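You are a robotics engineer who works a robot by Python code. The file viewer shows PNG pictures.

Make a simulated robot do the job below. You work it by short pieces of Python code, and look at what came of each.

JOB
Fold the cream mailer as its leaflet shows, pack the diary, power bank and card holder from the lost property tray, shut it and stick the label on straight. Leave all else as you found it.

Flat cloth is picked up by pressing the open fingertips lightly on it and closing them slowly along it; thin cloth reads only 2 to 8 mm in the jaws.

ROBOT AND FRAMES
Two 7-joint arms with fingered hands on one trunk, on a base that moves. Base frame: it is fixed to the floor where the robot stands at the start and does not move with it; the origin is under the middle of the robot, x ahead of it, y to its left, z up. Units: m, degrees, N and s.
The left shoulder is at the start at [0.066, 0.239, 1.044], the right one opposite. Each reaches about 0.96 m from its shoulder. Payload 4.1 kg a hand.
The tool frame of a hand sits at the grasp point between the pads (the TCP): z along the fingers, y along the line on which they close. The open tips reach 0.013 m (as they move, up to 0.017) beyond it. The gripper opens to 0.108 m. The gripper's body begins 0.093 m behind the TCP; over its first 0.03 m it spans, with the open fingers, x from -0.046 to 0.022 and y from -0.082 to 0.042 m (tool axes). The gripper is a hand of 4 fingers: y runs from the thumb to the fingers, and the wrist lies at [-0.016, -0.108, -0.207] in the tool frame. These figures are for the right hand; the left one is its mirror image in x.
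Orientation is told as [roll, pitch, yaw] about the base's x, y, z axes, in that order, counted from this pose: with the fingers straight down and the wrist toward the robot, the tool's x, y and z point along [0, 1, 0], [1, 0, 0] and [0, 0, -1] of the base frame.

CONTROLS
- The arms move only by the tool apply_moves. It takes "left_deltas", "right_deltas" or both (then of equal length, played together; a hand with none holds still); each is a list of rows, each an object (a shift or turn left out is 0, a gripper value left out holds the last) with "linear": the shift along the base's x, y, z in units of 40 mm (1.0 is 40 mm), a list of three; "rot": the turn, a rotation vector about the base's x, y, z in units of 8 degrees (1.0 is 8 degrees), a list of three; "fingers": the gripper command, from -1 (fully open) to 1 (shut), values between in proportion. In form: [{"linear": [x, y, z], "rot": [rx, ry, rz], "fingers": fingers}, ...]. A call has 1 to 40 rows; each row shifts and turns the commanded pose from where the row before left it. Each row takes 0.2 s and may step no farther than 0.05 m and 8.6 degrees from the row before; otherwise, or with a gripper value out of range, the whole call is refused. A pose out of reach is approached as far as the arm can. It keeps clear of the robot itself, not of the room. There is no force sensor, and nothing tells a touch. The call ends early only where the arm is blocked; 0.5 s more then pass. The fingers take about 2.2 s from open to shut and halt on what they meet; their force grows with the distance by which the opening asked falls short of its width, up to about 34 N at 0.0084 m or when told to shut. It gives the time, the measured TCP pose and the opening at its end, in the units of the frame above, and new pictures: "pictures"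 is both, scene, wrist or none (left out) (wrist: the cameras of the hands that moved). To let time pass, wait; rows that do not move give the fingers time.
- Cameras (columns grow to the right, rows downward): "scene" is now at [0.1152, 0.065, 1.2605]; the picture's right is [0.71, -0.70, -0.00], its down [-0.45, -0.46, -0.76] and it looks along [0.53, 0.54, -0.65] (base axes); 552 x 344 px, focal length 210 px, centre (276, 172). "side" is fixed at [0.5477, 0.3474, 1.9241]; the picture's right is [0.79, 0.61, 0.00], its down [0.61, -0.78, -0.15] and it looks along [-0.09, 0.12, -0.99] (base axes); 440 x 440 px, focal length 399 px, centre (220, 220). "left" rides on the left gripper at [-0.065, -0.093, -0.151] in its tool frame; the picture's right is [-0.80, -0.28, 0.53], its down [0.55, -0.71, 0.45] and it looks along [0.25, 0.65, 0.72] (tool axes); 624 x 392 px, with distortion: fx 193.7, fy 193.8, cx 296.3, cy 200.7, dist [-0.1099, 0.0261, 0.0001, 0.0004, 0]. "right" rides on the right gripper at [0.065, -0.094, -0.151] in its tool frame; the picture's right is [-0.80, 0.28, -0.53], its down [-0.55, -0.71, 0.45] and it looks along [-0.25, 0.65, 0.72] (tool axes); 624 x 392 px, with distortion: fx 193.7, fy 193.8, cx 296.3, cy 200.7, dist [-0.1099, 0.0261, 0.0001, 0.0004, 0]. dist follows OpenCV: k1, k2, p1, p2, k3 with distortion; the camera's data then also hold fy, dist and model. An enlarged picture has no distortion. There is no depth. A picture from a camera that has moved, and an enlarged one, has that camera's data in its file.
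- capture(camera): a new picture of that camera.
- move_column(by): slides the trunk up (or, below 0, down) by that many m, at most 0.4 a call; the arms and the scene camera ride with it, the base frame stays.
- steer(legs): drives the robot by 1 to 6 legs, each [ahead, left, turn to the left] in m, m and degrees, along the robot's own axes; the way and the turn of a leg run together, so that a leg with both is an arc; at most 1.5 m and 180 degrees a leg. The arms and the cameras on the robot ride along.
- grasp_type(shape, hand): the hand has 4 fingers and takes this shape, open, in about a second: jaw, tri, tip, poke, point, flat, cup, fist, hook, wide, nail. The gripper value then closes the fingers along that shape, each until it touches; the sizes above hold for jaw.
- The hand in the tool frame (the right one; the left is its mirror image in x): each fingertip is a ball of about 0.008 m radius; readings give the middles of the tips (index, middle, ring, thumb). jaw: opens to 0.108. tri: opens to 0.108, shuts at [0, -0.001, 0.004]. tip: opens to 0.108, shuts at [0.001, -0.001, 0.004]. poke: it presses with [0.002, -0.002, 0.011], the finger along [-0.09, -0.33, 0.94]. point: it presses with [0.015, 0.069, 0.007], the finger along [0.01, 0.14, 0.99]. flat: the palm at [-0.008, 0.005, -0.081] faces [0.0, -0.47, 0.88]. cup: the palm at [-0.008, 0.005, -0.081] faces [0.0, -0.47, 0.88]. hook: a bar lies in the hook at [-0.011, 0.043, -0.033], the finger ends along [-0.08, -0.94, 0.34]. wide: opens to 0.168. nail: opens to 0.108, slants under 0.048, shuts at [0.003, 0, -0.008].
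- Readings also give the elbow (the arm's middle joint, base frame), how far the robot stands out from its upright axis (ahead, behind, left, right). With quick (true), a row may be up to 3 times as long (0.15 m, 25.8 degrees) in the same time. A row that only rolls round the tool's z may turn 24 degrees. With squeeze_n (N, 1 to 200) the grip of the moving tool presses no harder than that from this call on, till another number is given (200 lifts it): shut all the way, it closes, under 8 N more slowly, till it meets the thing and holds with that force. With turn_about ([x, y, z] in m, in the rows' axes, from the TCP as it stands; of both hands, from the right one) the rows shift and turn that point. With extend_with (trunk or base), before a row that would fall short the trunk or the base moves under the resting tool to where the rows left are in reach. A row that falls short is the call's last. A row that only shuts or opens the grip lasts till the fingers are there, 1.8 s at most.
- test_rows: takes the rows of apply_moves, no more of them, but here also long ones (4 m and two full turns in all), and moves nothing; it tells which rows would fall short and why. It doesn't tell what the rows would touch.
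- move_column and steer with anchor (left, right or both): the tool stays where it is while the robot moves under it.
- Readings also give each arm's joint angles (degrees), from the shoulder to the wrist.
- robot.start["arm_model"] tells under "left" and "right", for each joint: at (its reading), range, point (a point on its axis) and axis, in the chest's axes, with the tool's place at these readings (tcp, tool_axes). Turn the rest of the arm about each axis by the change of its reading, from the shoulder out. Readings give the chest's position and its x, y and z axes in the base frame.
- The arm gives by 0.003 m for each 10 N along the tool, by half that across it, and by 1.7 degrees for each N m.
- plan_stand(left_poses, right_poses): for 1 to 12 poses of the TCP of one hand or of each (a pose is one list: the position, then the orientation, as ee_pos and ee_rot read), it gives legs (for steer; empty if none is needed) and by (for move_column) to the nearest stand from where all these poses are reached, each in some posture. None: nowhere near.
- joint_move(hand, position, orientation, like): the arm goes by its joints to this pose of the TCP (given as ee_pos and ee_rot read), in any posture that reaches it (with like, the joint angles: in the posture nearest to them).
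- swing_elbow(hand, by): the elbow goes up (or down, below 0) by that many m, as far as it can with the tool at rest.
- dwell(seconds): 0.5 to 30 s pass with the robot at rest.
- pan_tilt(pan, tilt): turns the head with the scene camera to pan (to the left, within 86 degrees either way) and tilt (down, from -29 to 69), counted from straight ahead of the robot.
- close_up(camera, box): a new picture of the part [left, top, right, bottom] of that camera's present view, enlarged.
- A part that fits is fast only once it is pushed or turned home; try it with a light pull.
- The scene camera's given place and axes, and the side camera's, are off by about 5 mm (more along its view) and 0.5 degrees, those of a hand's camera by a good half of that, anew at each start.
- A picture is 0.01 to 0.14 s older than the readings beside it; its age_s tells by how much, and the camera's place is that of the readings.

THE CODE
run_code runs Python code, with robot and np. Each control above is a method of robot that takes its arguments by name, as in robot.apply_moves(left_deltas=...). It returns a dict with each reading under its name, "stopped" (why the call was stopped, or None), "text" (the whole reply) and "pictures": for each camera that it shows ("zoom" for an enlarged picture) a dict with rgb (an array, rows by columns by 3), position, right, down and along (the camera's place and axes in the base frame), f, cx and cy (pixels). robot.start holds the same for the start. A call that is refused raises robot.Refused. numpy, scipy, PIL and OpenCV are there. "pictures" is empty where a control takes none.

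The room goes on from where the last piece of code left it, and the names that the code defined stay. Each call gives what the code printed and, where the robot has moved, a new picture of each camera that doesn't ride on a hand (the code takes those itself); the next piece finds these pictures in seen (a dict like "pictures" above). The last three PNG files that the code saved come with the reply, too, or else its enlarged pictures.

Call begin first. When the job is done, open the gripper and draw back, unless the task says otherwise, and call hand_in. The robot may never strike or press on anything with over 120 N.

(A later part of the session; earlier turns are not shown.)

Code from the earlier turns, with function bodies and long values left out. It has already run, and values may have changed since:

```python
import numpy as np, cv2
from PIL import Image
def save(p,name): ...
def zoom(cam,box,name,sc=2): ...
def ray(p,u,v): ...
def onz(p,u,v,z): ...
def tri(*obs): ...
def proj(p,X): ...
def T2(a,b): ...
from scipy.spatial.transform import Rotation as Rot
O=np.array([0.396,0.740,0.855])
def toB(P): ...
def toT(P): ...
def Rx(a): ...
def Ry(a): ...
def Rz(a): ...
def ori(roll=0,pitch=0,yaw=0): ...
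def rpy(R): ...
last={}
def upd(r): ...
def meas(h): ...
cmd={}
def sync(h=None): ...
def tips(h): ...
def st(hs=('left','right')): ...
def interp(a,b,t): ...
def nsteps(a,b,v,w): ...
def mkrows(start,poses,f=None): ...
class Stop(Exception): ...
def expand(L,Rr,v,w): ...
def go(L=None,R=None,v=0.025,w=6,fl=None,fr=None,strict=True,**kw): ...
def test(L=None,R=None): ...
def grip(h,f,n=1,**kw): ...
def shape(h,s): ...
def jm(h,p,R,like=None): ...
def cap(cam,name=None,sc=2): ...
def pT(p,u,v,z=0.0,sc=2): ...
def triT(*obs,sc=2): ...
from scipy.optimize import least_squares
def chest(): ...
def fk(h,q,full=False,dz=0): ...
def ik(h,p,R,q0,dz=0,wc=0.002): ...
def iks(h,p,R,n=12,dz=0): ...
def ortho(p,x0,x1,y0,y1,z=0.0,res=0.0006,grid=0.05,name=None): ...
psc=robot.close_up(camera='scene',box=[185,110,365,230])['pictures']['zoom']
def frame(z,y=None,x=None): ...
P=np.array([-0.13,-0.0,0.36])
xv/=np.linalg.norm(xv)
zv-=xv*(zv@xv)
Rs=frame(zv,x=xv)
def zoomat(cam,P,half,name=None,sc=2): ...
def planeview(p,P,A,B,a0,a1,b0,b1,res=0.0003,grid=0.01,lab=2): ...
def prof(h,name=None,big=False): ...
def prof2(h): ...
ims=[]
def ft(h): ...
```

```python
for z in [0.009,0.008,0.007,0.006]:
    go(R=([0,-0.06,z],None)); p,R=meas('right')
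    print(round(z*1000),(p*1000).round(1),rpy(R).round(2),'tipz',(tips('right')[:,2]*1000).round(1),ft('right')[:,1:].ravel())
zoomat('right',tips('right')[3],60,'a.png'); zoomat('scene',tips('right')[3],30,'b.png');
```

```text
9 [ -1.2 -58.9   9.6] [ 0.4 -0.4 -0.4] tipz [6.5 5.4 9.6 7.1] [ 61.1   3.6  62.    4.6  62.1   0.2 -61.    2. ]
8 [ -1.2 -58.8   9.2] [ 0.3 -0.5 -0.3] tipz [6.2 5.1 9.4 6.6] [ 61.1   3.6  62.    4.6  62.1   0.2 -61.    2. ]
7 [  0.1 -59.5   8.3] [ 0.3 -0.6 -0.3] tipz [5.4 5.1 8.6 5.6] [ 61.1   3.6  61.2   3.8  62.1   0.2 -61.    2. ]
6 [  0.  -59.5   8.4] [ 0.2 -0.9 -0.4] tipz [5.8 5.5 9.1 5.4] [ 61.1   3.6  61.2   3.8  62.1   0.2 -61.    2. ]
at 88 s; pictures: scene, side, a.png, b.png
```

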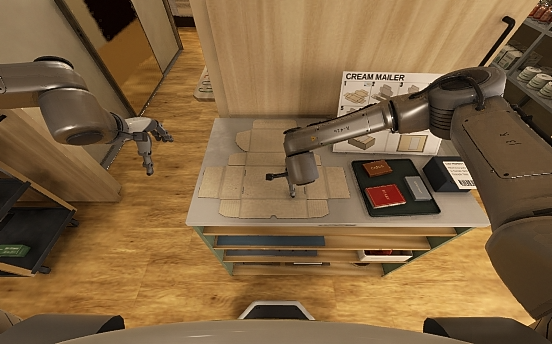

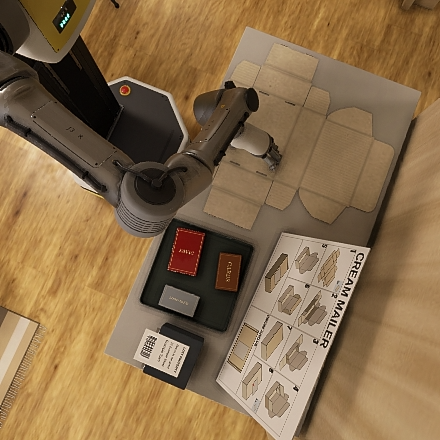

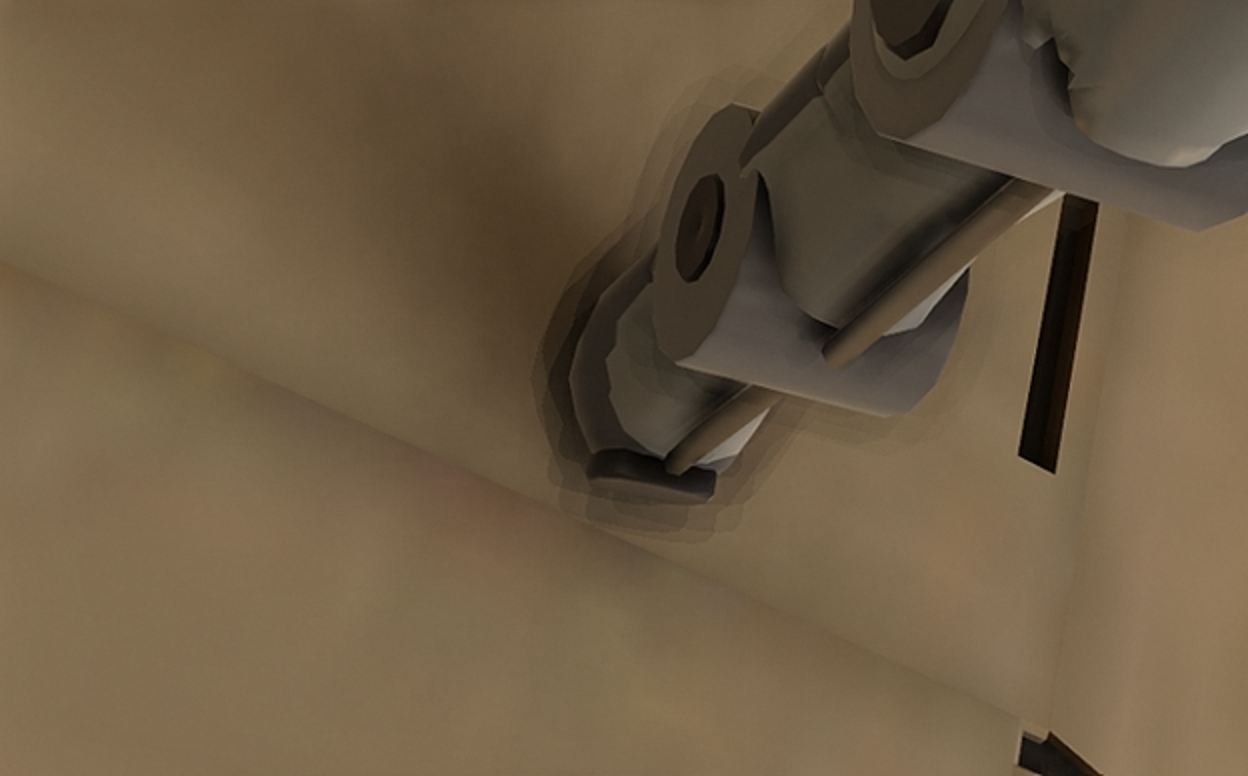

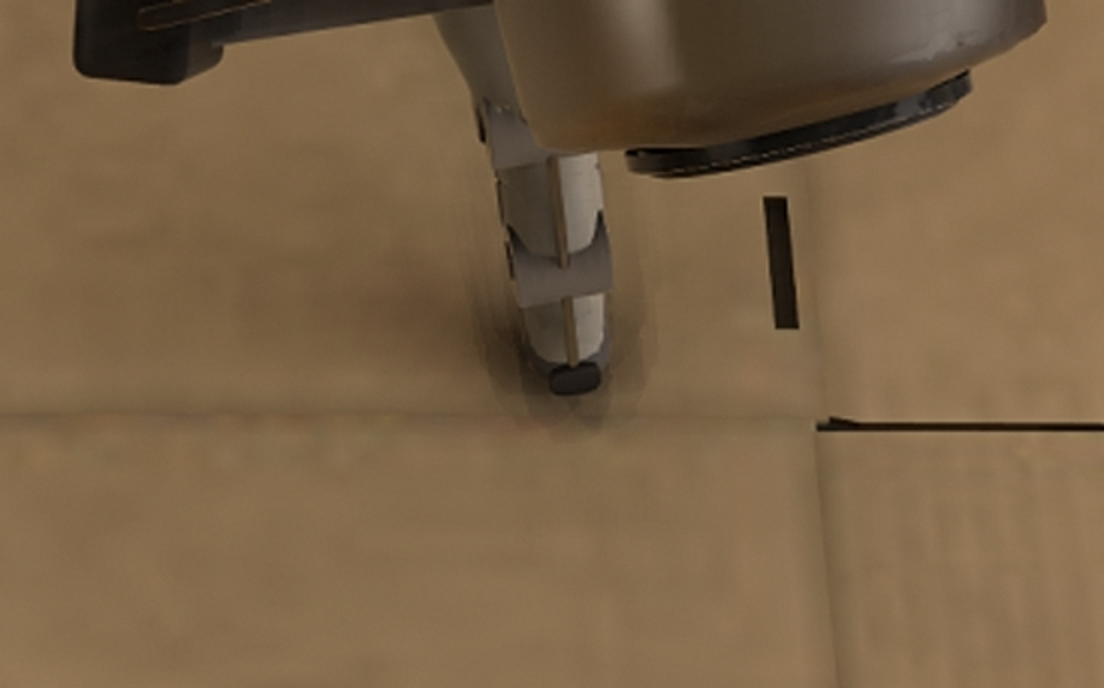

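```python
go(R=([0,-0.06,0.12],None))
for h in cmd: cmd[h]=(cmd[h][0]+[0,0,0.005],cmd[h][1])
O[2]=0.850
views=[]
def addview(cam):
    p=robot.capture(camera=cam)['pictures'][cam]; H,W=p['rgb'].shape[:2]
    c=proj(p,toB([0.05,0,0]))[0]
    cx=np.clip(c[0],170,W-170); cy=np.clip(c[1],110,H-110)
    z=robot.close_up(camera=cam,box=[int(cx-170),int(cy-110),int(cx+170),int(cy+110)])['pictures']['zoom']
    views.append((cam,z))
PS=[([-0.05,0.22,0.18],(0,0,0)),([-0.03,0.16,0.08],(0,5,-10)),([0.05,0.22,0.12],(0,10,-40)),([0.0,0.25,0.28],(0,15,-10)),([0.12,0.2,0.2],(10,15,-60)),([-0.1,0.14,0.15],(0,-10,15))]
for P,a in PS:
    Pr=[P[0]-(0.06 if P[0]>0.04 else 0),-P[1],P[2]+ (0.04 if P[0]>0.04 else 0)]
    go(L=(P,ori(*a)),R=(Pr,ori(-a[0],a[1],-a[2]))); upd(robot.dwell(seconds=0.5))
    addview('left'); addview('right')
go(L=([-0.08,0.34,0.2],ori()),R=([-0.08,-0.34,0.22],ori())); upd(robot.dwell(seconds=0.5)); st()
views.append(('scene',robot.close_up(camera='scene',box=[185,110,365,230])['pictures']['zoom']))
views.append(('side',robot.close_up(camera='side',box=[185,25,405,245])['pictures']['zoom']))
ims=[cv2.resize(ortho(p,-0.2,0.4,-0.3,0.3,0.003,grid=0),(300,300)) for c,p in views]+[np.zeros((300,300,3),np.uint8)]
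Image.fromarray(np.vstack([np.hstack(ims[5*i:5*i+5]) for i in range(3)])).save('a.png')
```

```text
left pos [-157.451   162.3212  182.1   ] rpy [-12.5  -5.6  38.1] err [ -77.5 -177.7  -17.9] [-10.2  -9.5  37.3] w 0.1078 jaw J [128.9, 16.6, -136.6, 144.5, -128.3, 67.4, 20.4]
right pos [-124.3992 -185.8089  173.7   ] rpy [ 12.4  -5.  -34.3] err [-44.4 154.2 -46.3] [ 10.5  -8.5 -33.6] w 0.1039 jaw J [83.8, 55.5, -89.6, 142.4, -135.4, 101.2, -36.2]
at 109 s; pictures: scene, side, a.png
```

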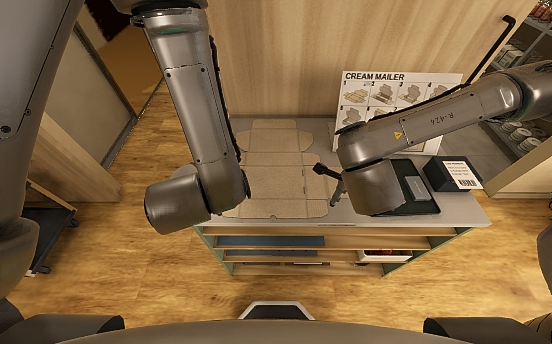

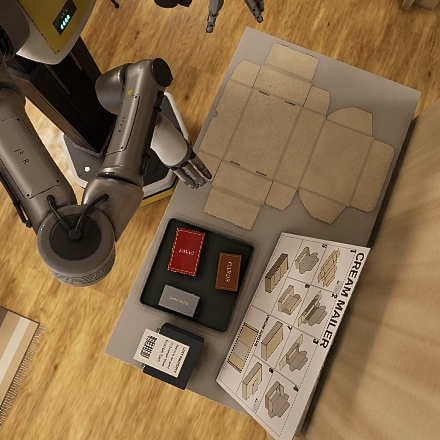

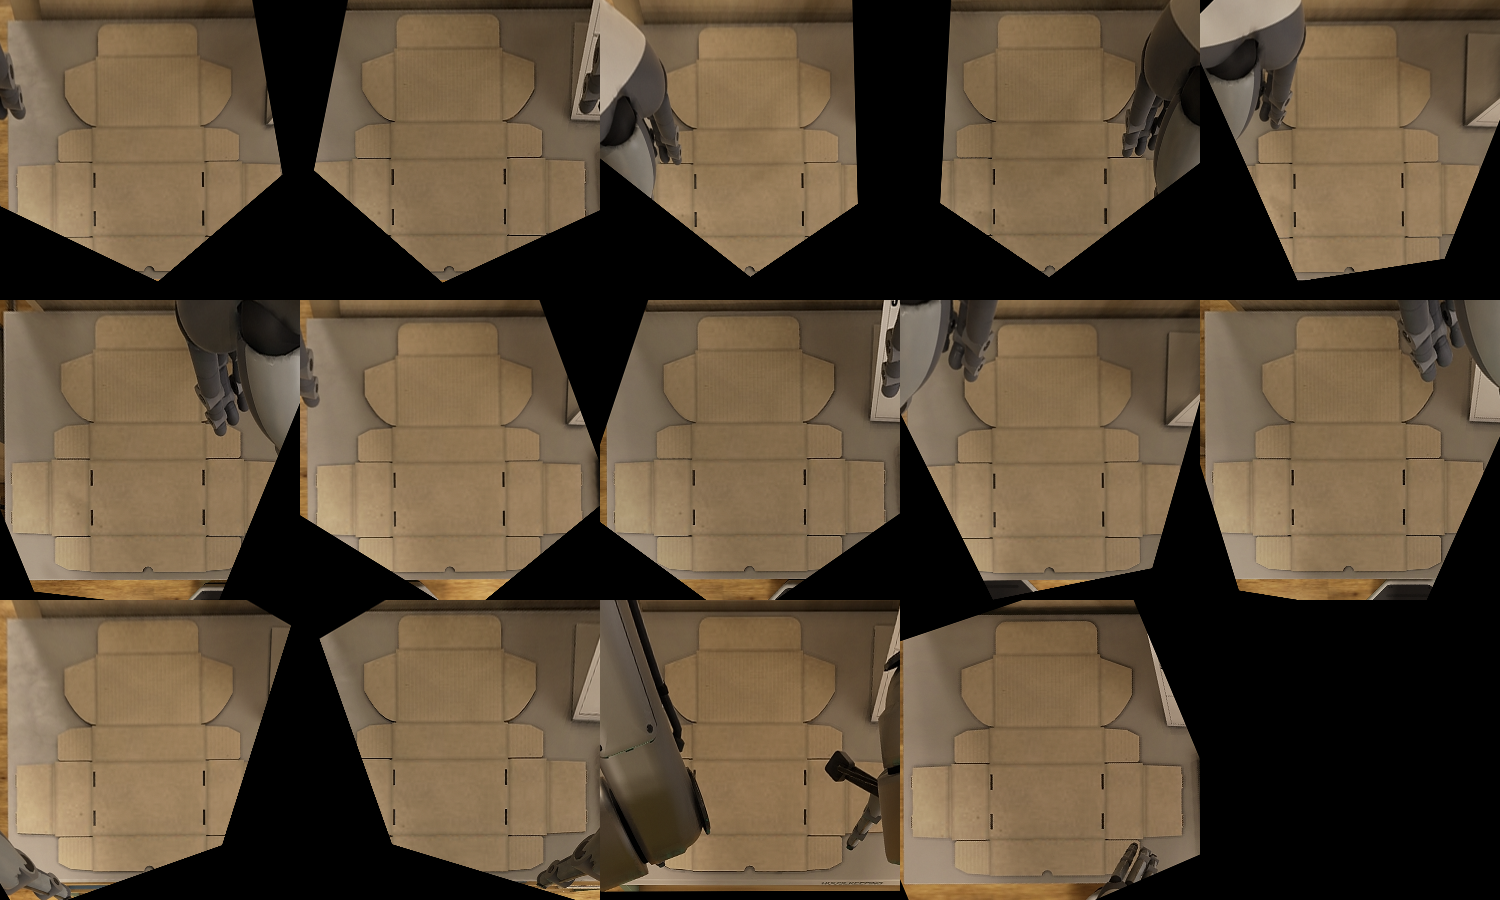

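```python
sync()
for c,p in views: print(c,toT(p['position']).round(3))
r=test(L=([-0.3,0.0,0.2],ori()))
print({k:v for k,v in r.items() if k!='text'})
r=test(L=([-0.05,0.3,0.25],ori()))
print({k:v for k,v in r.items() if k!='text'})
r=test(R=([-0.05,-0.25,0.25],ori()))
print(last.keys())
```

```text
left [-0.142  0.153  0.328]
right [-0.144 -0.155  0.333]
left [-0.119  0.108  0.235]
right [-0.116 -0.111  0.24 ]
left [-0.051  0.199  0.279]
right [-0.102 -0.212  0.326]
left [-0.069  0.18   0.443]
right [-0.062 -0.195  0.452]
left [-0.034  0.182  0.389]
right [-0.059 -0.195  0.42 ]
left [-0.226  0.062  0.33 ]
right [-0.198 -0.072  0.318]
scene [-0.445 -0.011  0.642]
side [ 0.044 -0.419  1.074]
left hand would fall short: row 1, 2 (row 1: joint 4 at its end (1 is at the shoulder); short by 0.107 m and 19.0 degrees; the last pose is in reach with the trunk moved by -0.2 m; with extend_with the robot looks for a place from which the rows are in reach)
left fingertips at the last pose, as now bent (base frame): [[0.167, 0.671, 1.046], [0.163, 0.69, 1.046], [0.159, 0.707, 1.05], [0.045, 0.655, 1.048]]
{'stopped': None, 'left hand would fall short': 'row 1, 2 (row 1: joint 4 at its end (1 is at the shoulder); short by 0.107 m and 19.0 degrees; the last pose is in reach with the trunk moved by -0.2 m; with extend_with the robot looks for a place from which the rows are in reach)', 'left fingertips at the last pose, as now bent (base frame)': [[0.167, 0.671, 1.046], [0.163, 0.69, 1.046], [0.159, 0.707, 1.05], [0.045, 0.655, 1.048]], 'pictures': {}}
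left hand would fall short: row 1 (row 1: joint 4 at its end (1 is at the shoulder); short by 0.09 m and 19.0 degrees; another posture of the arm reaches the last pose; with extend_with the robot looks for a place from which the rows are in reach)
left fingertips at the last pose, as now bent (base frame): [[0.33, 1.026, 1.096], [0.326, 1.045, 1.096], [0.322, 1.062, 1.1], [0.208, 1.01, 1.098]]
{'stopped': None, 'left hand would fall short': 'row 1 (row 1: joint 4 at its end (1 is at the shoulder); short by 0.09 m and 19.0 degrees; another posture of the arm reaches the last pose; with extend_with the robot looks for a place from which the rows are in reach)', 'left fingertips at the last pose, as now bent (base frame)': [[0.33, 1.026, 1.096], [0.326, 1.045, 1.096], [0.322, 1.062, 1.1], [0.208, 1.01, 1.098]], 'pictures': {}}
every row is in reach
right fingertips at the last pose, as now bent (base frame): [[0.468, 0.513, 1.097], [0.474, 0.495, 1.097], [0.479, 0.478, 1.101], [0.355, 0.465, 1.099]]
dict_keys(['stopped', 'time_s', 'left_ee_pos', 'left_ee_rot', 'left_width', 'left_shape', 'left_fingertips', 'left_joint angles', 'left_elbow', 'right_ee_pos', 'right_ee_rot', 'right_width', 'right_shape', 'right_fingertips', 'right_joint angles', 'right_elbow', 'trunk travel left (down, up)', 'robot x, y, heading', 'stands out', 'chest position', 'chest axes', 'head pan, tilt', 'left hand out of reach, approached as far as the arm can', "left joints allow a turn about the tool's z of", "right joints allow a turn about the tool's z of", 'right hand out of reach, approached as far as the arm can'])
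at 109 s; pictures: scene, side
```

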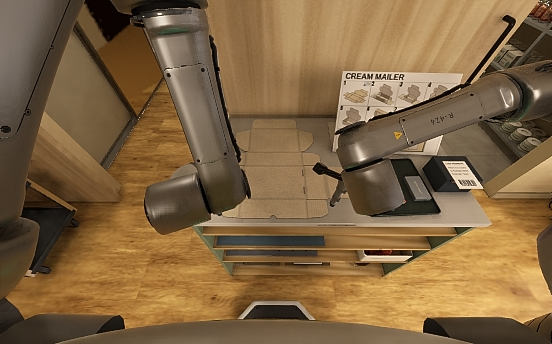

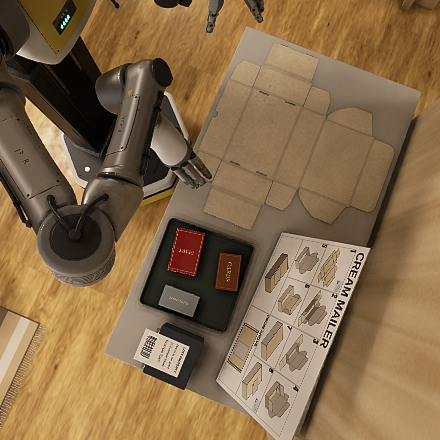

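```python
def go(L=None,R=None,v=0.025,w=6,fl=None,fr=None,strict=True,pre=True,**kw):
    out=expand(L,R,v,w); n=len(next(iter(out.values())))
    for s in range(0,n,40):
        a={h+'_deltas':mkrows(cmd[h],out[h][s:s+40],fl if h=='left' else fr) for h in out}
        if pre:
            t=robot.test_rows(**a)
            bad=[k+': '+t[k] for k in t if 'fall short' in k]
            if bad: print('PRETEST',bad); raise Stop('pretest')
        r=upd(robot.apply_moves(**a,**kw))
        bad=[k+': '+str(r[k]) for k in r if 'reach' in k or 'short' in k]
        if r['stopped'] or bad:
            print('STOPPED',r['stopped'],bad); sync(); st()
            if strict: raise Stop(r['stopped'])
            return r
        for h in out: cmd[h]=out[h][s:s+40][-1]
        for h in out:
            e=np.linalg.norm(meas(h)[0]-cmd[h][0])
            if e>0.012:
                print('OFF',h,e); print(r['text']); st()
                if strict: raise Stop('off')
    return r
r=upd(robot.steer(legs=[[-0.12,0,0]])); sync(); st()
for h,s in (('left',1),('right',-1)):
    q,e,m=ik(h,np.array([-0.12,0.3*s,0.25]),ori(),np.array([79,70,-77,127,-125,73,-98.]));print(q,e,m)
test(L=([-0.12,0.3,0.25],ori()),R=([-0.12,-0.3,0.25],ori()));
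```

```text
left pos [-279.0662  163.0269  182.4   ] rpy [-12.4  -5.6  38. ] err [0. 0. 0.] [0. 0. 0.] w 0.1078 jaw J [129.0, 16.7, -136.7, 144.5, -128.2, 67.1, 20.1]
right pos [-244.3471 -185.4496  174.    ] rpy [ 12.3  -5.3 -34.3] err [0. 0. 0.] [0. 0. 0.] w 0.1039 jaw J [83.8, 55.4, -89.6, 142.5, -135.4, 101.3, -36.1]
[  80.1457   85.6703  -79.7479  114.2975 -111.0717   55.9399 -123.6862] 1.0842703660725213e-05 29.702496644174644
[  82.4188   83.3898  -80.8083  115.8202 -112.6985   58.5619 -119.3468] 1.315566641305801e-05 28.17979724744805
every row is in reach
left fingertips at the last pose, as now bent (base frame): [[0.266, 1.007, 1.095], [0.262, 1.026, 1.095], [0.257, 1.043, 1.099], [0.144, 0.991, 1.097]]
right fingertips at the last pose, as now bent (base frame): [[0.416, 0.446, 1.096], [0.422, 0.428, 1.096], [0.426, 0.411, 1.1], [0.302, 0.398, 1.098]]
at 110 s; pictures: scene, side
```

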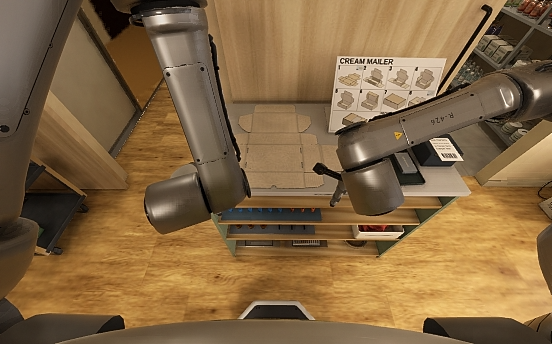

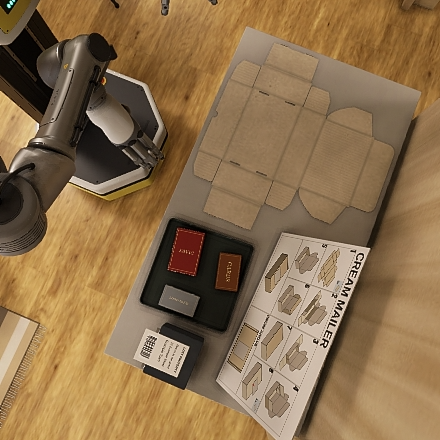

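```python
go(L=([-0.12,0.3,0.25],ori()),R=([-0.12,-0.3,0.25],ori())); st()
r=upd(robot.pan_tilt(pan=0,tilt=46)); upd(robot.dwell(seconds=0.5))
views=views[:12]
views.append(('scene',zoomat('scene',[0.08,0,0],90)))
views.append(('side',robot.close_up(camera='side',box=[185,25,405,245])['pictures']['zoom']))
views.append(('scene',psc))
ortho(views[12][1],-0.2,0.4,-0.3,0.3,0.003,name='a.png');ortho(views[13][1],-0.2,0.4,-0.3,0.3,0.003,name='b.png');
```

```text
left pos [-118.2449  301.0995  250.9   ] rpy [-0.2  0.2  0. ] err [1.8 1.1 0.9] [-0.2  0.2  0. ] w 0.1078 jaw J [130.6, 71.0, -147.0, 113.3, -108.8, 27.3, -105.3]
right pos [-117.1745 -298.3777  249.7   ] rpy [-0.2  0.1  0.4] err [ 2.8  1.6 -0.3] [-0.2  0.1  0.4] w 0.1039 jaw J [95.2, 83.4, -97.1, 116.0, -111.9, 52.5, -116.4]
at 114 s; pictures: scene, side, a.png, b.png
```

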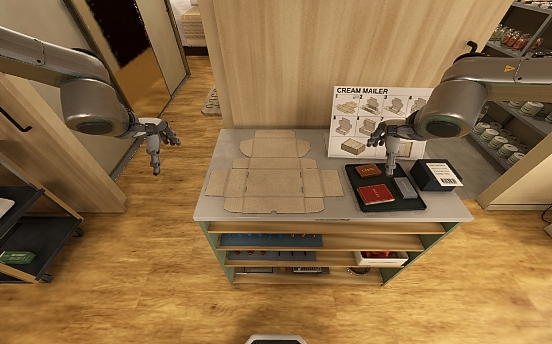

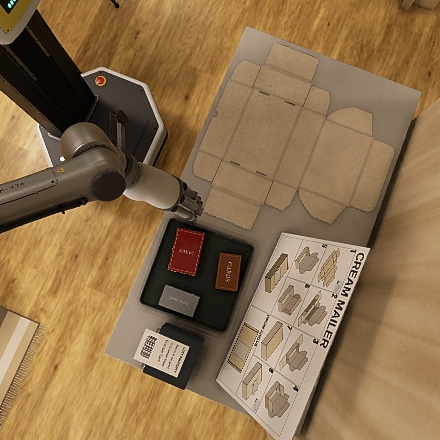

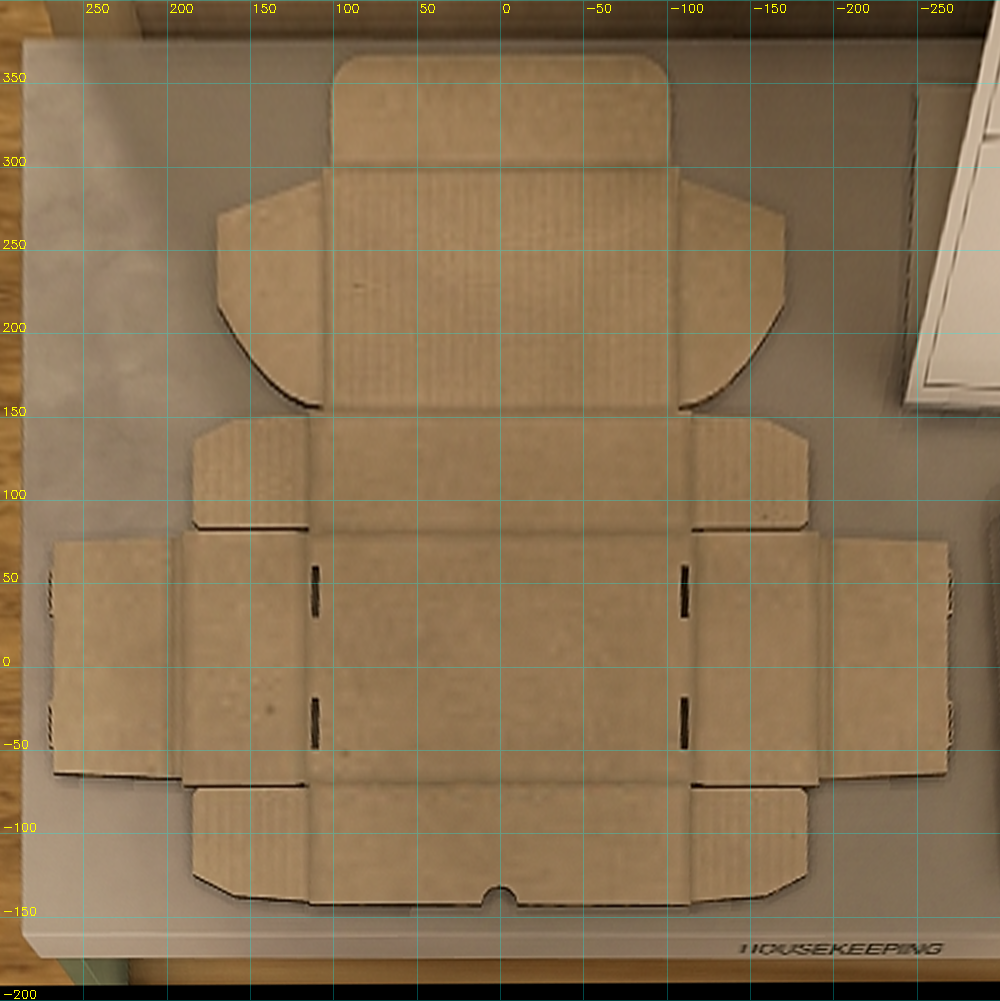

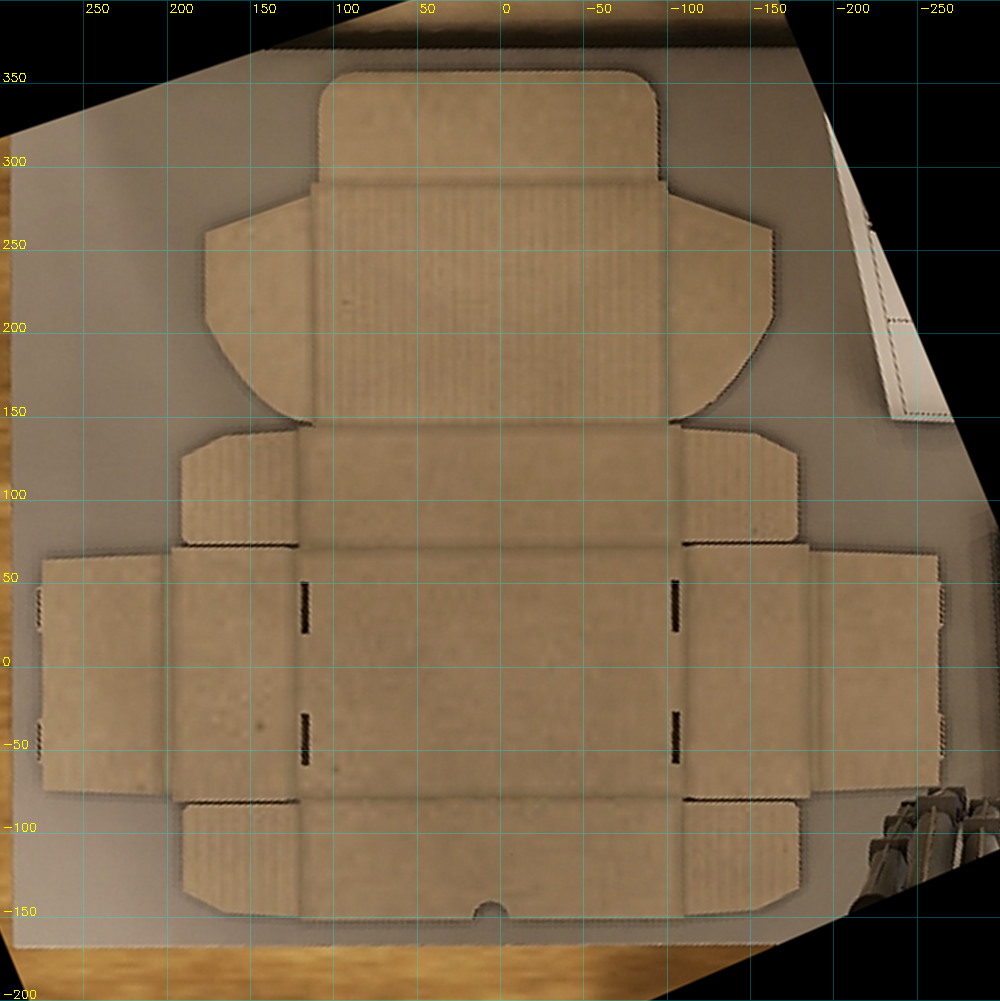

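```python
res=0.0006
def og(p): 
    im=ortho(p,-0.2,0.4,-0.3,0.3,0.003,grid=0); g=cv2.cvtColor(im,cv2.COLOR_RGB2GRAY).astype(np.float32)
    return g-cv2.GaussianBlur(g,(0,0),12), im.sum(2)>0
G=[og(p) for c,p in views]
ref=G[13][0]
F=[(305,607),(305,739),(676,605),(676,738),(490,908),(300,545),(683,543),(298,801),(683,800),(303,424),(678,422),(315,187),(665,186),(206,232),(773,232),(183,455),(798,453),(177,546),(805,545),(177,801),(805,799),(44,560),(939,556),(44,790),(184,890),(800,888),(330,82),(648,80)]
obs=[];hw=30;sr=36
for i,(c,p) in enumerate(views):
    g,ok=G[i]; n=0
    for j,(u,v) in enumerate(F):
        t=ref[v-hw:v+hw+1,u-hw:u+hw+1]; u0=max(0,u-hw-sr);v0=max(0,v-hw-sr)
        s=g[v0:v+hw+sr+1,u0:u+hw+sr+1]
        m=cv2.matchTemplate(s,t,cv2.TM_CCOEFF_NORMED); _,mx,_,(a,b)=cv2.minMaxLoc(m)
        if mx<0.62 or a in(0,m.shape[1]-1) or b in(0,m.shape[0]-1): continue
        da=0.5*(m[b,a-1]-m[b,a+1])/(m[b,a-1]-2*m[b,a]+m[b,a+1]); db=0.5*(m[b-1,a]-m[b+1,a])/(m[b-1,a]-2*m[b,a]+m[b+1,a])
        uu=u0+a+hw+da; vv=v0+b+hw+db
        if not ok[max(0,int(vv)-hw):int(vv)+hw,max(0,int(uu)-hw):int(uu)+hw].all(): continue
        obs.append((i,j,*proj(p,toB([0.4-vv*res,0.3-uu*res,0.003]))[0])); n+=1
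    print(c,n,end='; ')
cams=['left','right','scene','side']
def corr(p,x):
    A=np.stack([p['right'],p['down'],p['along']],1); U,_,Vt=np.linalg.svd(A); A=U@Vt
    B=A@Rot.from_rotvec(x[3:6]).as_matrix(); q=dict(p)
    q['position']=np.array(p['position'])+A@x[:3]; q['right'],q['down'],q['along']=B.T; return q
obs=np.array(obs); nv=len(views); nf=len(F)
def resid(x,prior=True):
    C=x[:24].reshape(4,6); V=x[24:24+6*nv].reshape(nv,6); P=np.c_[x[24+6*nv:-1].reshape(nf,2),np.full(nf,x[-1])]
    r=[]
    for i,(c,p) in enumerate(views):
        o=obs[obs[:,0]==i]; q=corr(p,C[cams.index(c)]+V[i]); X=toB(P[o[:,1].astype(int)])
        d=np.linalg.norm(X-q['position'],axis=1)[:,None]
        r.append(((proj(q,X)-o[:,2:])/p['f']*d/0.0005).ravel())
    if not prior: return r
    sig=np.array([[.003]*3+[.005]*3]*2+[[.005,.005,.008]+[.009]*3]*2)
    return np.r_[np.concatenate(r),(C/sig).ravel(),(V/np.array([.0006]*3+[.0012]*3)).ravel(),(x[-1]-0.003)/0.0007]
x0=np.r_[np.zeros(24+6*nv),np.array([[0.4-v*res-0*0.003,0.3-u*res] for u,v in F]).ravel(),0.003]
s=least_squares(resid,x0,loss='soft_l1',x_scale=0.001,max_nfev=40)
CAL={c:s.x[6*i:6*i+6] for i,c in enumerate(cams)}
for c in cams: print(c,CAL[c][:3]*1000,np.degrees(CAL[c][3:]))
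print([round(float(np.median(np.abs(r)))*0.5,2) for r in resid(s.x,False)],s.x[-1])
print(s.x[24+6*nv:-1].reshape(nf,2)[:9]*1000)
print(s.x[24:24+6*nv].reshape(nv,6)*1000)
```

```text
left 18; right 12; left 12; right 6; left 16; right 12; left 24; right 18; left 20; right 14; left 20; right 11; scene 26; side 28; scene 28; left [-4.4389  1.2526 -6.9414] [ 0.1823 -0.1494  0.1063]
right [-1.9616  3.1411 -0.2352] [ 0.0267 -0.139  -0.0243]
scene [ 2.9957  1.517  -3.7161] [-0.1028 -0.2961 -0.1822]
side [-0.0351  3.9338  0.6515] [-0.0809  0.1458  0.0061]
[0.1, 0.1, 0.13, 0.06, 0.08, 0.1, 0.1, 0.15, 0.08, 0.09, 0.12, 0.12, 0.09, 0.12, 0.07] 0.003031787584012342
[[  40.5629  112.4793]
 [ -38.5871  112.3151]
 [  41.7399 -109.856 ]
 [ -37.9917 -109.8754]
 [-139.8462    1.1059]
 [  77.8047  115.5006]
 [  78.9117 -114.0249]
 [ -75.6919  116.2515]
 [ -75.1451 -113.8766]]
[[ 0.1527 -0.2371 -0.3781  0.0069  0.4263 -0.3946]
 [-0.3458  0.3826  0.7856 -0.917   0.2851  0.4211]
 [-0.115  -0.3098 -0.4412  0.0114 -0.0238  0.1185]
 [-0.9227 -0.2113 -0.871   1.1127 -1.1331 -0.595 ]
 [-0.51    0.1359  0.1694 -0.5051 -0.377   0.4618]
 [ 0.1513 -0.1854  0.5457 -0.9863  0.6146  0.5567]
 [-0.035   0.4881 -0.3954  0.6058  0.4702 -0.4548]
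 [ 0.1105  0.0569 -0.0116  0.6881  0.0865  0.9251]
 [-0.3068 -0.1681  0.2298  0.0181 -1.3362 -0.5319]
 [ 0.0406 -0.2716 -0.6574  0.2799 -0.0778 -0.4832]
 [ 1.6106  0.2036  1.0246  0.0429  0.3139  1.17  ]
 [ 0.6507  0.3974  0.0592 -0.1698 -0.1358 -0.8218]
 [ 0.052  -0.0833  0.0184 -0.1088 -0.1022 -0.1309]
 [-0.0005  0.0446  0.0037 -0.0248  0.0436  0.0019]
 [-0.0148  0.1049 -0.0375  0.0772  0.0221  0.0769]]
at 114 s; pictures: none, as the robot has not moved
```

```python
def cap(cam,name=None,sc=2):
    p=corr(robot.capture(camera=cam)['pictures'][cam],CAL[cam])
    if name:
        im=Image.fromarray(p['rgb']); im.resize((int(im.width*sc),int(im.height*sc)),Image.BICUBIC).save(name)
    return p
def zoom(cam,box,name=None,sc=2):
    p=corr(robot.close_up(camera=cam,box=[int(b) for b in box])['pictures']['zoom'],CAL[cam])
    if name:
        im=Image.fromarray(p['rgb']); im.resize((int(im.width*sc),int(im.height*sc)),Image.BICUBIC).save(name)
    return p
def zoomat(cam,P,half,name=None,sc=2):
    p=cap(cam); c=proj(p,toB(P))[0]; H,W=p['rgb'].shape[:2]
    hx=half; hy=half*H/W
    cx=np.clip(c[0],hx,W-hx); cy=np.clip(c[1],hy,H-hy)
    return zoom(cam,[cx-hx,cy-hy,cx+hx,cy+hy],name,sc)
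p=zoomat('scene',[0.0,0.13,0],45); ortho(p,-0.18,0.17,-0.02,0.3,0.003,res=0.0003,grid=0.02,name='a.png')
p=zoomat('scene',[0.24,0.08,0],40); ortho(p,0.12,0.39,-0.02,0.3,0.003,res=0.0003,grid=0.02,name='b.png')
p=zoomat('side',[0,-0.5,0],115); ortho(p,-0.2,0.3,-0.8,-0.24,0.0,grid=0.05,name='c.png');
```

```text
at 114 s; pictures: a.png, b.png, c.png
```

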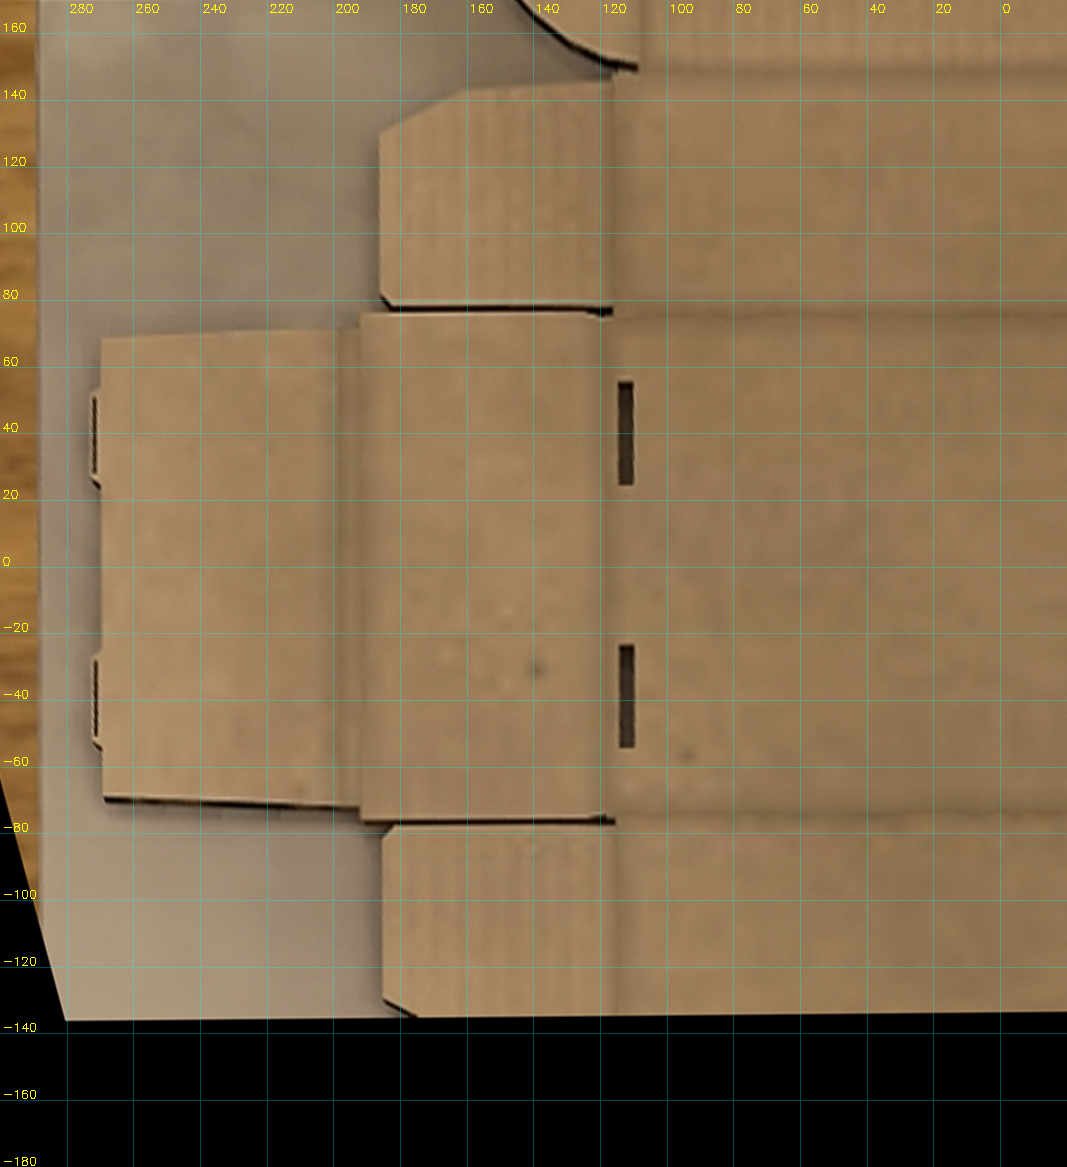

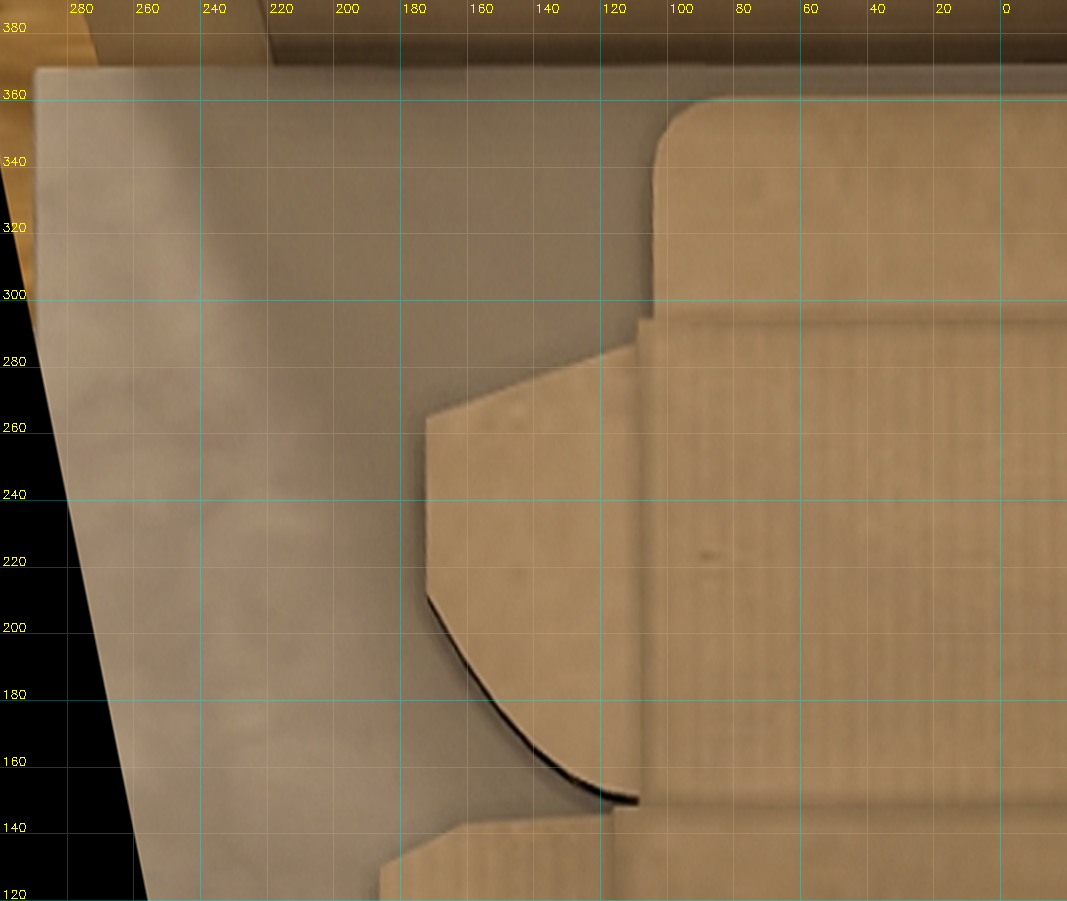

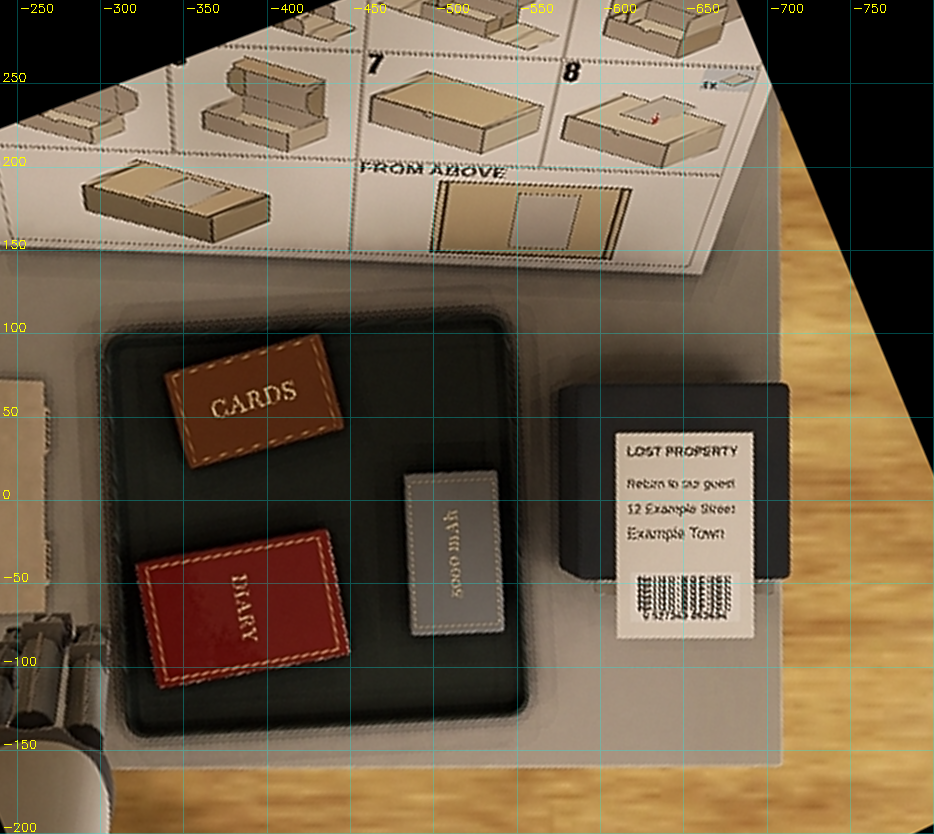

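```python
PAN={}
def addp(n,par,poly,hp=None,ax=None): PAN[n]=dict(par=par,poly=np.array([[x,y,3.0] for x,y in poly])/1000,hp=None if hp is None else np.array([*hp,1.5])/1000,ax=None if ax is None else np.array(ax,float))
addp('base',None,[(-75,-118.5),(75,-118.5),(75,118.5),(-75,118.5)])
addp('F','base',[(-75,-114.5),(-75,114.5),(-148,114.5),(-148,-114.5)],(-75,0),(0,1,0))
addp('B','base',[(75,-114.5),(75,114.5),(148,114.5),(148,-114.5)],(75,0),(0,-1,0))
addp('lid','B',[(148,-107),(148,107),(293.5,107),(293.5,-107)],(148,0),(0,-1,0))
addp('tuck','lid',[(293.5,-103),(293.5,103),(343,103),(355,97),(360.5,84),(360.5,-84),(355,-97),(343,-103)],(293.5,0),(0,-1,0))
for s,c in((1,'L'),(-1,'R')):
    addp('d'+c,'lid',[(150,105*s),(154,122*s),(165,139*s),(186,157*s),(211,171*s),(264,171*s),(287,107*s)],(0,105*s),(s,0,0))
    for t,w in((-1,'F'),(1,'B')):
        addp('e'+w+c,w,[(77.5*t,114.5*s),(77.5*t,181*s),(81*t,184.5*s),(130*t,184.5*s),(142*t,160*s),(145*t,114.5*s)],(0,114.5*s),(s,0,0))
    addp('s'+c,'base',[(-76,118.5*s),(76,118.5*s),(76,191*s),(-76,191*s)],(0,118.5*s),(s,0,0))
    addp('p'+c,'s'+c,[(-72,191*s),(72,191*s),(72,197.5*s),(-72,197.5*s)],(0,191*s),(s,0,0))
    addp('i'+c,'p'+c,[(-72,197.5*s),(72,197.5*s),(69,268.3*s),(-69,268.3*s)],(0,197.5*s),(s,0,0))
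BX=dict(x=0.0007,y=0.0012,yaw=0.0,**{n:0.0 for n in PAN if n!='base'})
def ptf(n,b=None):
    b=BX if b is None else b; P=PAN[n]
    if P['par'] is None: return Rz(b['yaw']),np.array([b['x'],b['y'],0])
    R,t=ptf(P['par'],b); Ri=Rot.from_rotvec(P['ax']*np.radians(b[n])).as_matrix()
    return R@Ri, t+R@(P['hp']-Ri@P['hp'])
def bp(n,x,y,z=1.5,b=None,**kw):
    b=dict(BX if b is None else b,**kw); R,t=ptf(n,b); return R@np.array([x,y,z])/1000+t
def poly(n,b=None): R,t=ptf(n,b); return PAN[n]['poly']@R.T+t
def overlay(p,name=None,b=None,sc=2,names=None,hands=()):
    im=cv2.resize(p['rgb'],None,fx=sc,fy=sc,interpolation=cv2.INTER_CUBIC); ov=im.copy()
    for n in (names or PAN):
        Q=poly(n,b); Q=np.concatenate([np.linspace(Q[i],Q[(i+1)%len(Q)],8) for i in range(len(Q))])
        if ((toB(Q)-p['position'])@p['along']).min()<0.02: continue
        uv=(proj(p,toB(Q))+.5)*sc-.5
        if np.abs(uv).max()<1e4: cv2.polylines(ov,[(uv*16).astype(np.int32)],True,(0,255,255),1,cv2.LINE_AA,4)
    im=cv2.addWeighted(im,0.45,ov,0.55,0)
    if name: Image.fromarray(im).save(name)
    return im
# hand spheres (right hand, mm)
def fingerchain(sh,f):
    t=(f+1)/2
    curlM=[(-10,33,-85),(-10,33,-33),(-10,4,-33),(-10,-4,-51)]; curlR=[(-27,33,-85),(-27,26,-36),(-27,-1,-43),(-27,-7,-60)]
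    mix=lambda A,B:[tuple(np.array(a)*(1-t)+np.array(b)*t) for a,b in zip(A,B)]
    if sh in('jaw','tri','tip'):
        I=mix([(9,33,-83),(9,50,-40),(9,58,-13),(9,61,4)],[(9,33,-83),(9,24,-38),(9,15,-12),(9,7,4)])
        M=mix([(-10,33,-85),(-10,68,-43),(-10,69,-13),(-10,62,4)],[(-10,33,-85),(-10,36,-33),(-10,18,-9),(-10,7,4)])
        Rg=mix([(-27,33,-85),(-27,64,-45),(-27,67,-16),(-28,62,0)],[(-27,33,-85),(-27,33,-36),(-27,17,-12),(-28,7,0)])
        T=mix([(-2,-32,-105),(-4,-46,-54),(-6,-55,-20),(-7,-61,2)],[(-2,-32,-105),(-1,-29,-54),(0,-13,-19),(1,-8,3)])
        if sh!='jaw': Rg=curlR
        if sh=='tip': M=curlM; I=[(x-8*k/3,y,z) for k,(x,y,z) in enumerate(I)]
    elif sh=='point': I=[(9,33,-83),(12,60,-45),(14,69,-19),(15,68,0)];M=curlM;Rg=curlR;T=[(-2,-28,-105),(5,-15,-55),(9,13,-30),(11,35,-27)]
    elif sh=='poke': I=[(9,33,-83),(6,20,-38),(4,10,-12),(2.5,1,3.5)];M=curlM;Rg=curlR;T=[(-2,-32,-105),(0,-47,-55),(4,-21,-29),(6,-3,-44)]
    elif sh=='flat': I=[(9,33,-85),(10,73,-57),(11,93,-38),(12,104,-26)];M=[(-10,33,-87),(-11,76,-57),(-12,99,-36),(-12,114,-21)];Rg=[(-27,33,-87),(-31,73,-57),(-34,93,-38),(-35,105,-26)];T=[(-2,-25,-105),(8,8,-70),(12,38,-47),(14,54,-30)]
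    elif sh=='hook': I=[(9,33,-85),(9,71,-54),(9,67,-26),(9,51,-13)];M=[(-10,33,-87),(-11,70,-50),(-11,58,-18),(-11,40,-11)];Rg=[(-27,33,-87),(-30,66,-52),(-31,52,-22),(-31,34,-17)];T=[(-2,-25,-105),(8,2,-64),(11,27,-36),(12,45,-21)]
    elif sh=='wide':
        I=mix([(9,33,-83),(9,76,-60),(9,90,-37),(9,91,-19)],[(9,33,-83),(9,24,-38),(9,15,-12),(9,7,4)])
        M=mix([(-10,33,-85),(-10,84,-66),(-10,94,-38),(-10,91,-19)],[(-10,33,-85),(-10,36,-33),(-10,18,-9),(-10,7,4)])
        Rg=[(-27,y,z-3) for x,y,z in M]
        T=mix([(-2,-32,-105),(-5,-50,-55),(-8,-70,-26),(-10,-90,-16)],[(-2,-32,-105),(-1,-29,-54),(0,-13,-19),(1,-8,3)])
    elif sh=='nail': I=[(9,33,-83),(4,55,-42),(2,44,-16),(1.5,26,-7)];M=curlM;Rg=curlR;T=[(-2,-32,-105),(-2,-42,-54),(-1,-49,-18),(-1,-27,-9)]
    return dict(I=I,M=M,R=Rg,T=T)
def spheres(h,sh,f=-1):
    S=[];N=[]
    def capsule(a,b,r0,r1,n,name):
        for u in np.linspace(0,1,n): S.append([*(np.array(a)*(1-u)+np.array(b)*u),r0*(1-u)+r1*u]); N.append(name)
    for k,c in fingerchain(sh,f).items():
        capsule(c[0],c[1],15 if k=='T' else 9,11 if k=='T' else 8.5,5,k+'1'); capsule(c[1],c[2],9,8,4,k+'2'); capsule(c[2],c[3],8,8,3,k+'3')
    for x in(9,-10,-30): capsule((x*0.5-8,-50,-125),(x,30,-86),21,13,6,'palm')
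    capsule((-16,-62,-146),(-16,-108,-207),35,56,4,'wrist'); capsule((30,-85,-160),(70,-112,-178),12,24,3,'cam')
    S=np.array(S,float)/1000
    if h=='left': S[:,0]*=-1
    return S,N
def dpoly(C,Q):
    n=np.cross(Q[1]-Q[0],Q[2]-Q[1]); n/=np.linalg.norm(n); d=(C-Q[0])@n; ins=np.ones(len(C),bool); de=np.full(len(C),9.)
    for i in range(len(Q)):
        a,b=Q[i],Q[(i+1)%len(Q)]; e=b-a; ins&=np.cross(e,C-a)@n>=0
        t=np.clip((C-a)@e/(e@e),0,1); de=np.minimum(de,np.linalg.norm(C-a-t[:,None]*e,axis=1))
    return np.where(ins,np.abs(d),de)
def dbox(C,lo,hi):
    q=np.maximum(np.array(lo)-C,C-np.array(hi)); return np.linalg.norm(np.maximum(q,0),axis=1)+np.minimum(q.max(1),0)
OBS={'table':((-0.161,-0.708,-0.85),(0.37,0.288,0)),'wall':((0.375,-0.9,-1),(1,0.24,2)),'tray':((-0.145,-0.56,0),(0.115,-0.30,0.03)),'disp':((-0.085,-0.71,0),(0.07,-0.57,0.09))}
LEAF=np.array([[0.150,-0.238,0],[0.137,-0.662,0],[0.255,-0.665,0.27],[0.268,-0.242,0.27]])
def clear(h,pose,sh,f=-1,b=None,other=None,thr=0.012):
    S,N=spheres(h,sh,f); C=S[:,:3]@pose[1].T+pose[0]; r=S[:,3]; out={}
    def rec(n,d):
        i=np.argmin(d)
        if d[i]<thr: out[n]=(N[i],round(d[i]*1000))
    for n in PAN:
        R,t=ptf(n,b); Q=(PAN[n]['poly']-[0,0,0.0015])@R.T+t; rec(n,dpoly(C,Q)-r-0.0015)
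    for n,(lo,hi) in OBS.items(): rec(n,dbox(C,lo,hi)-r)
    rec('leaf',dpoly(C,LEAF)-r)
    if other:
        oh,op,osh,of=other; S2,N2=spheres(oh,osh,of); C2=S2[:,:3]@op[1].T+op[0]
        rec('hand',(np.linalg.norm(C[:,None]-C2[None],axis=2)-S2[None,:,3]).min(1)-r-0.01)
    return out
def at(h,sh,P,R,fing='I',f=-1):
    t=np.array(fingerchain(sh,f)[fing][3],float)/1000
    if h=='left': t[0]*=-1
    return (np.array(P,float)-R@t,R)
overlay(zoomat('scene',[0.08,0,0],85),'a.png');
```

```text
at 114 s; pictures: a.png
```

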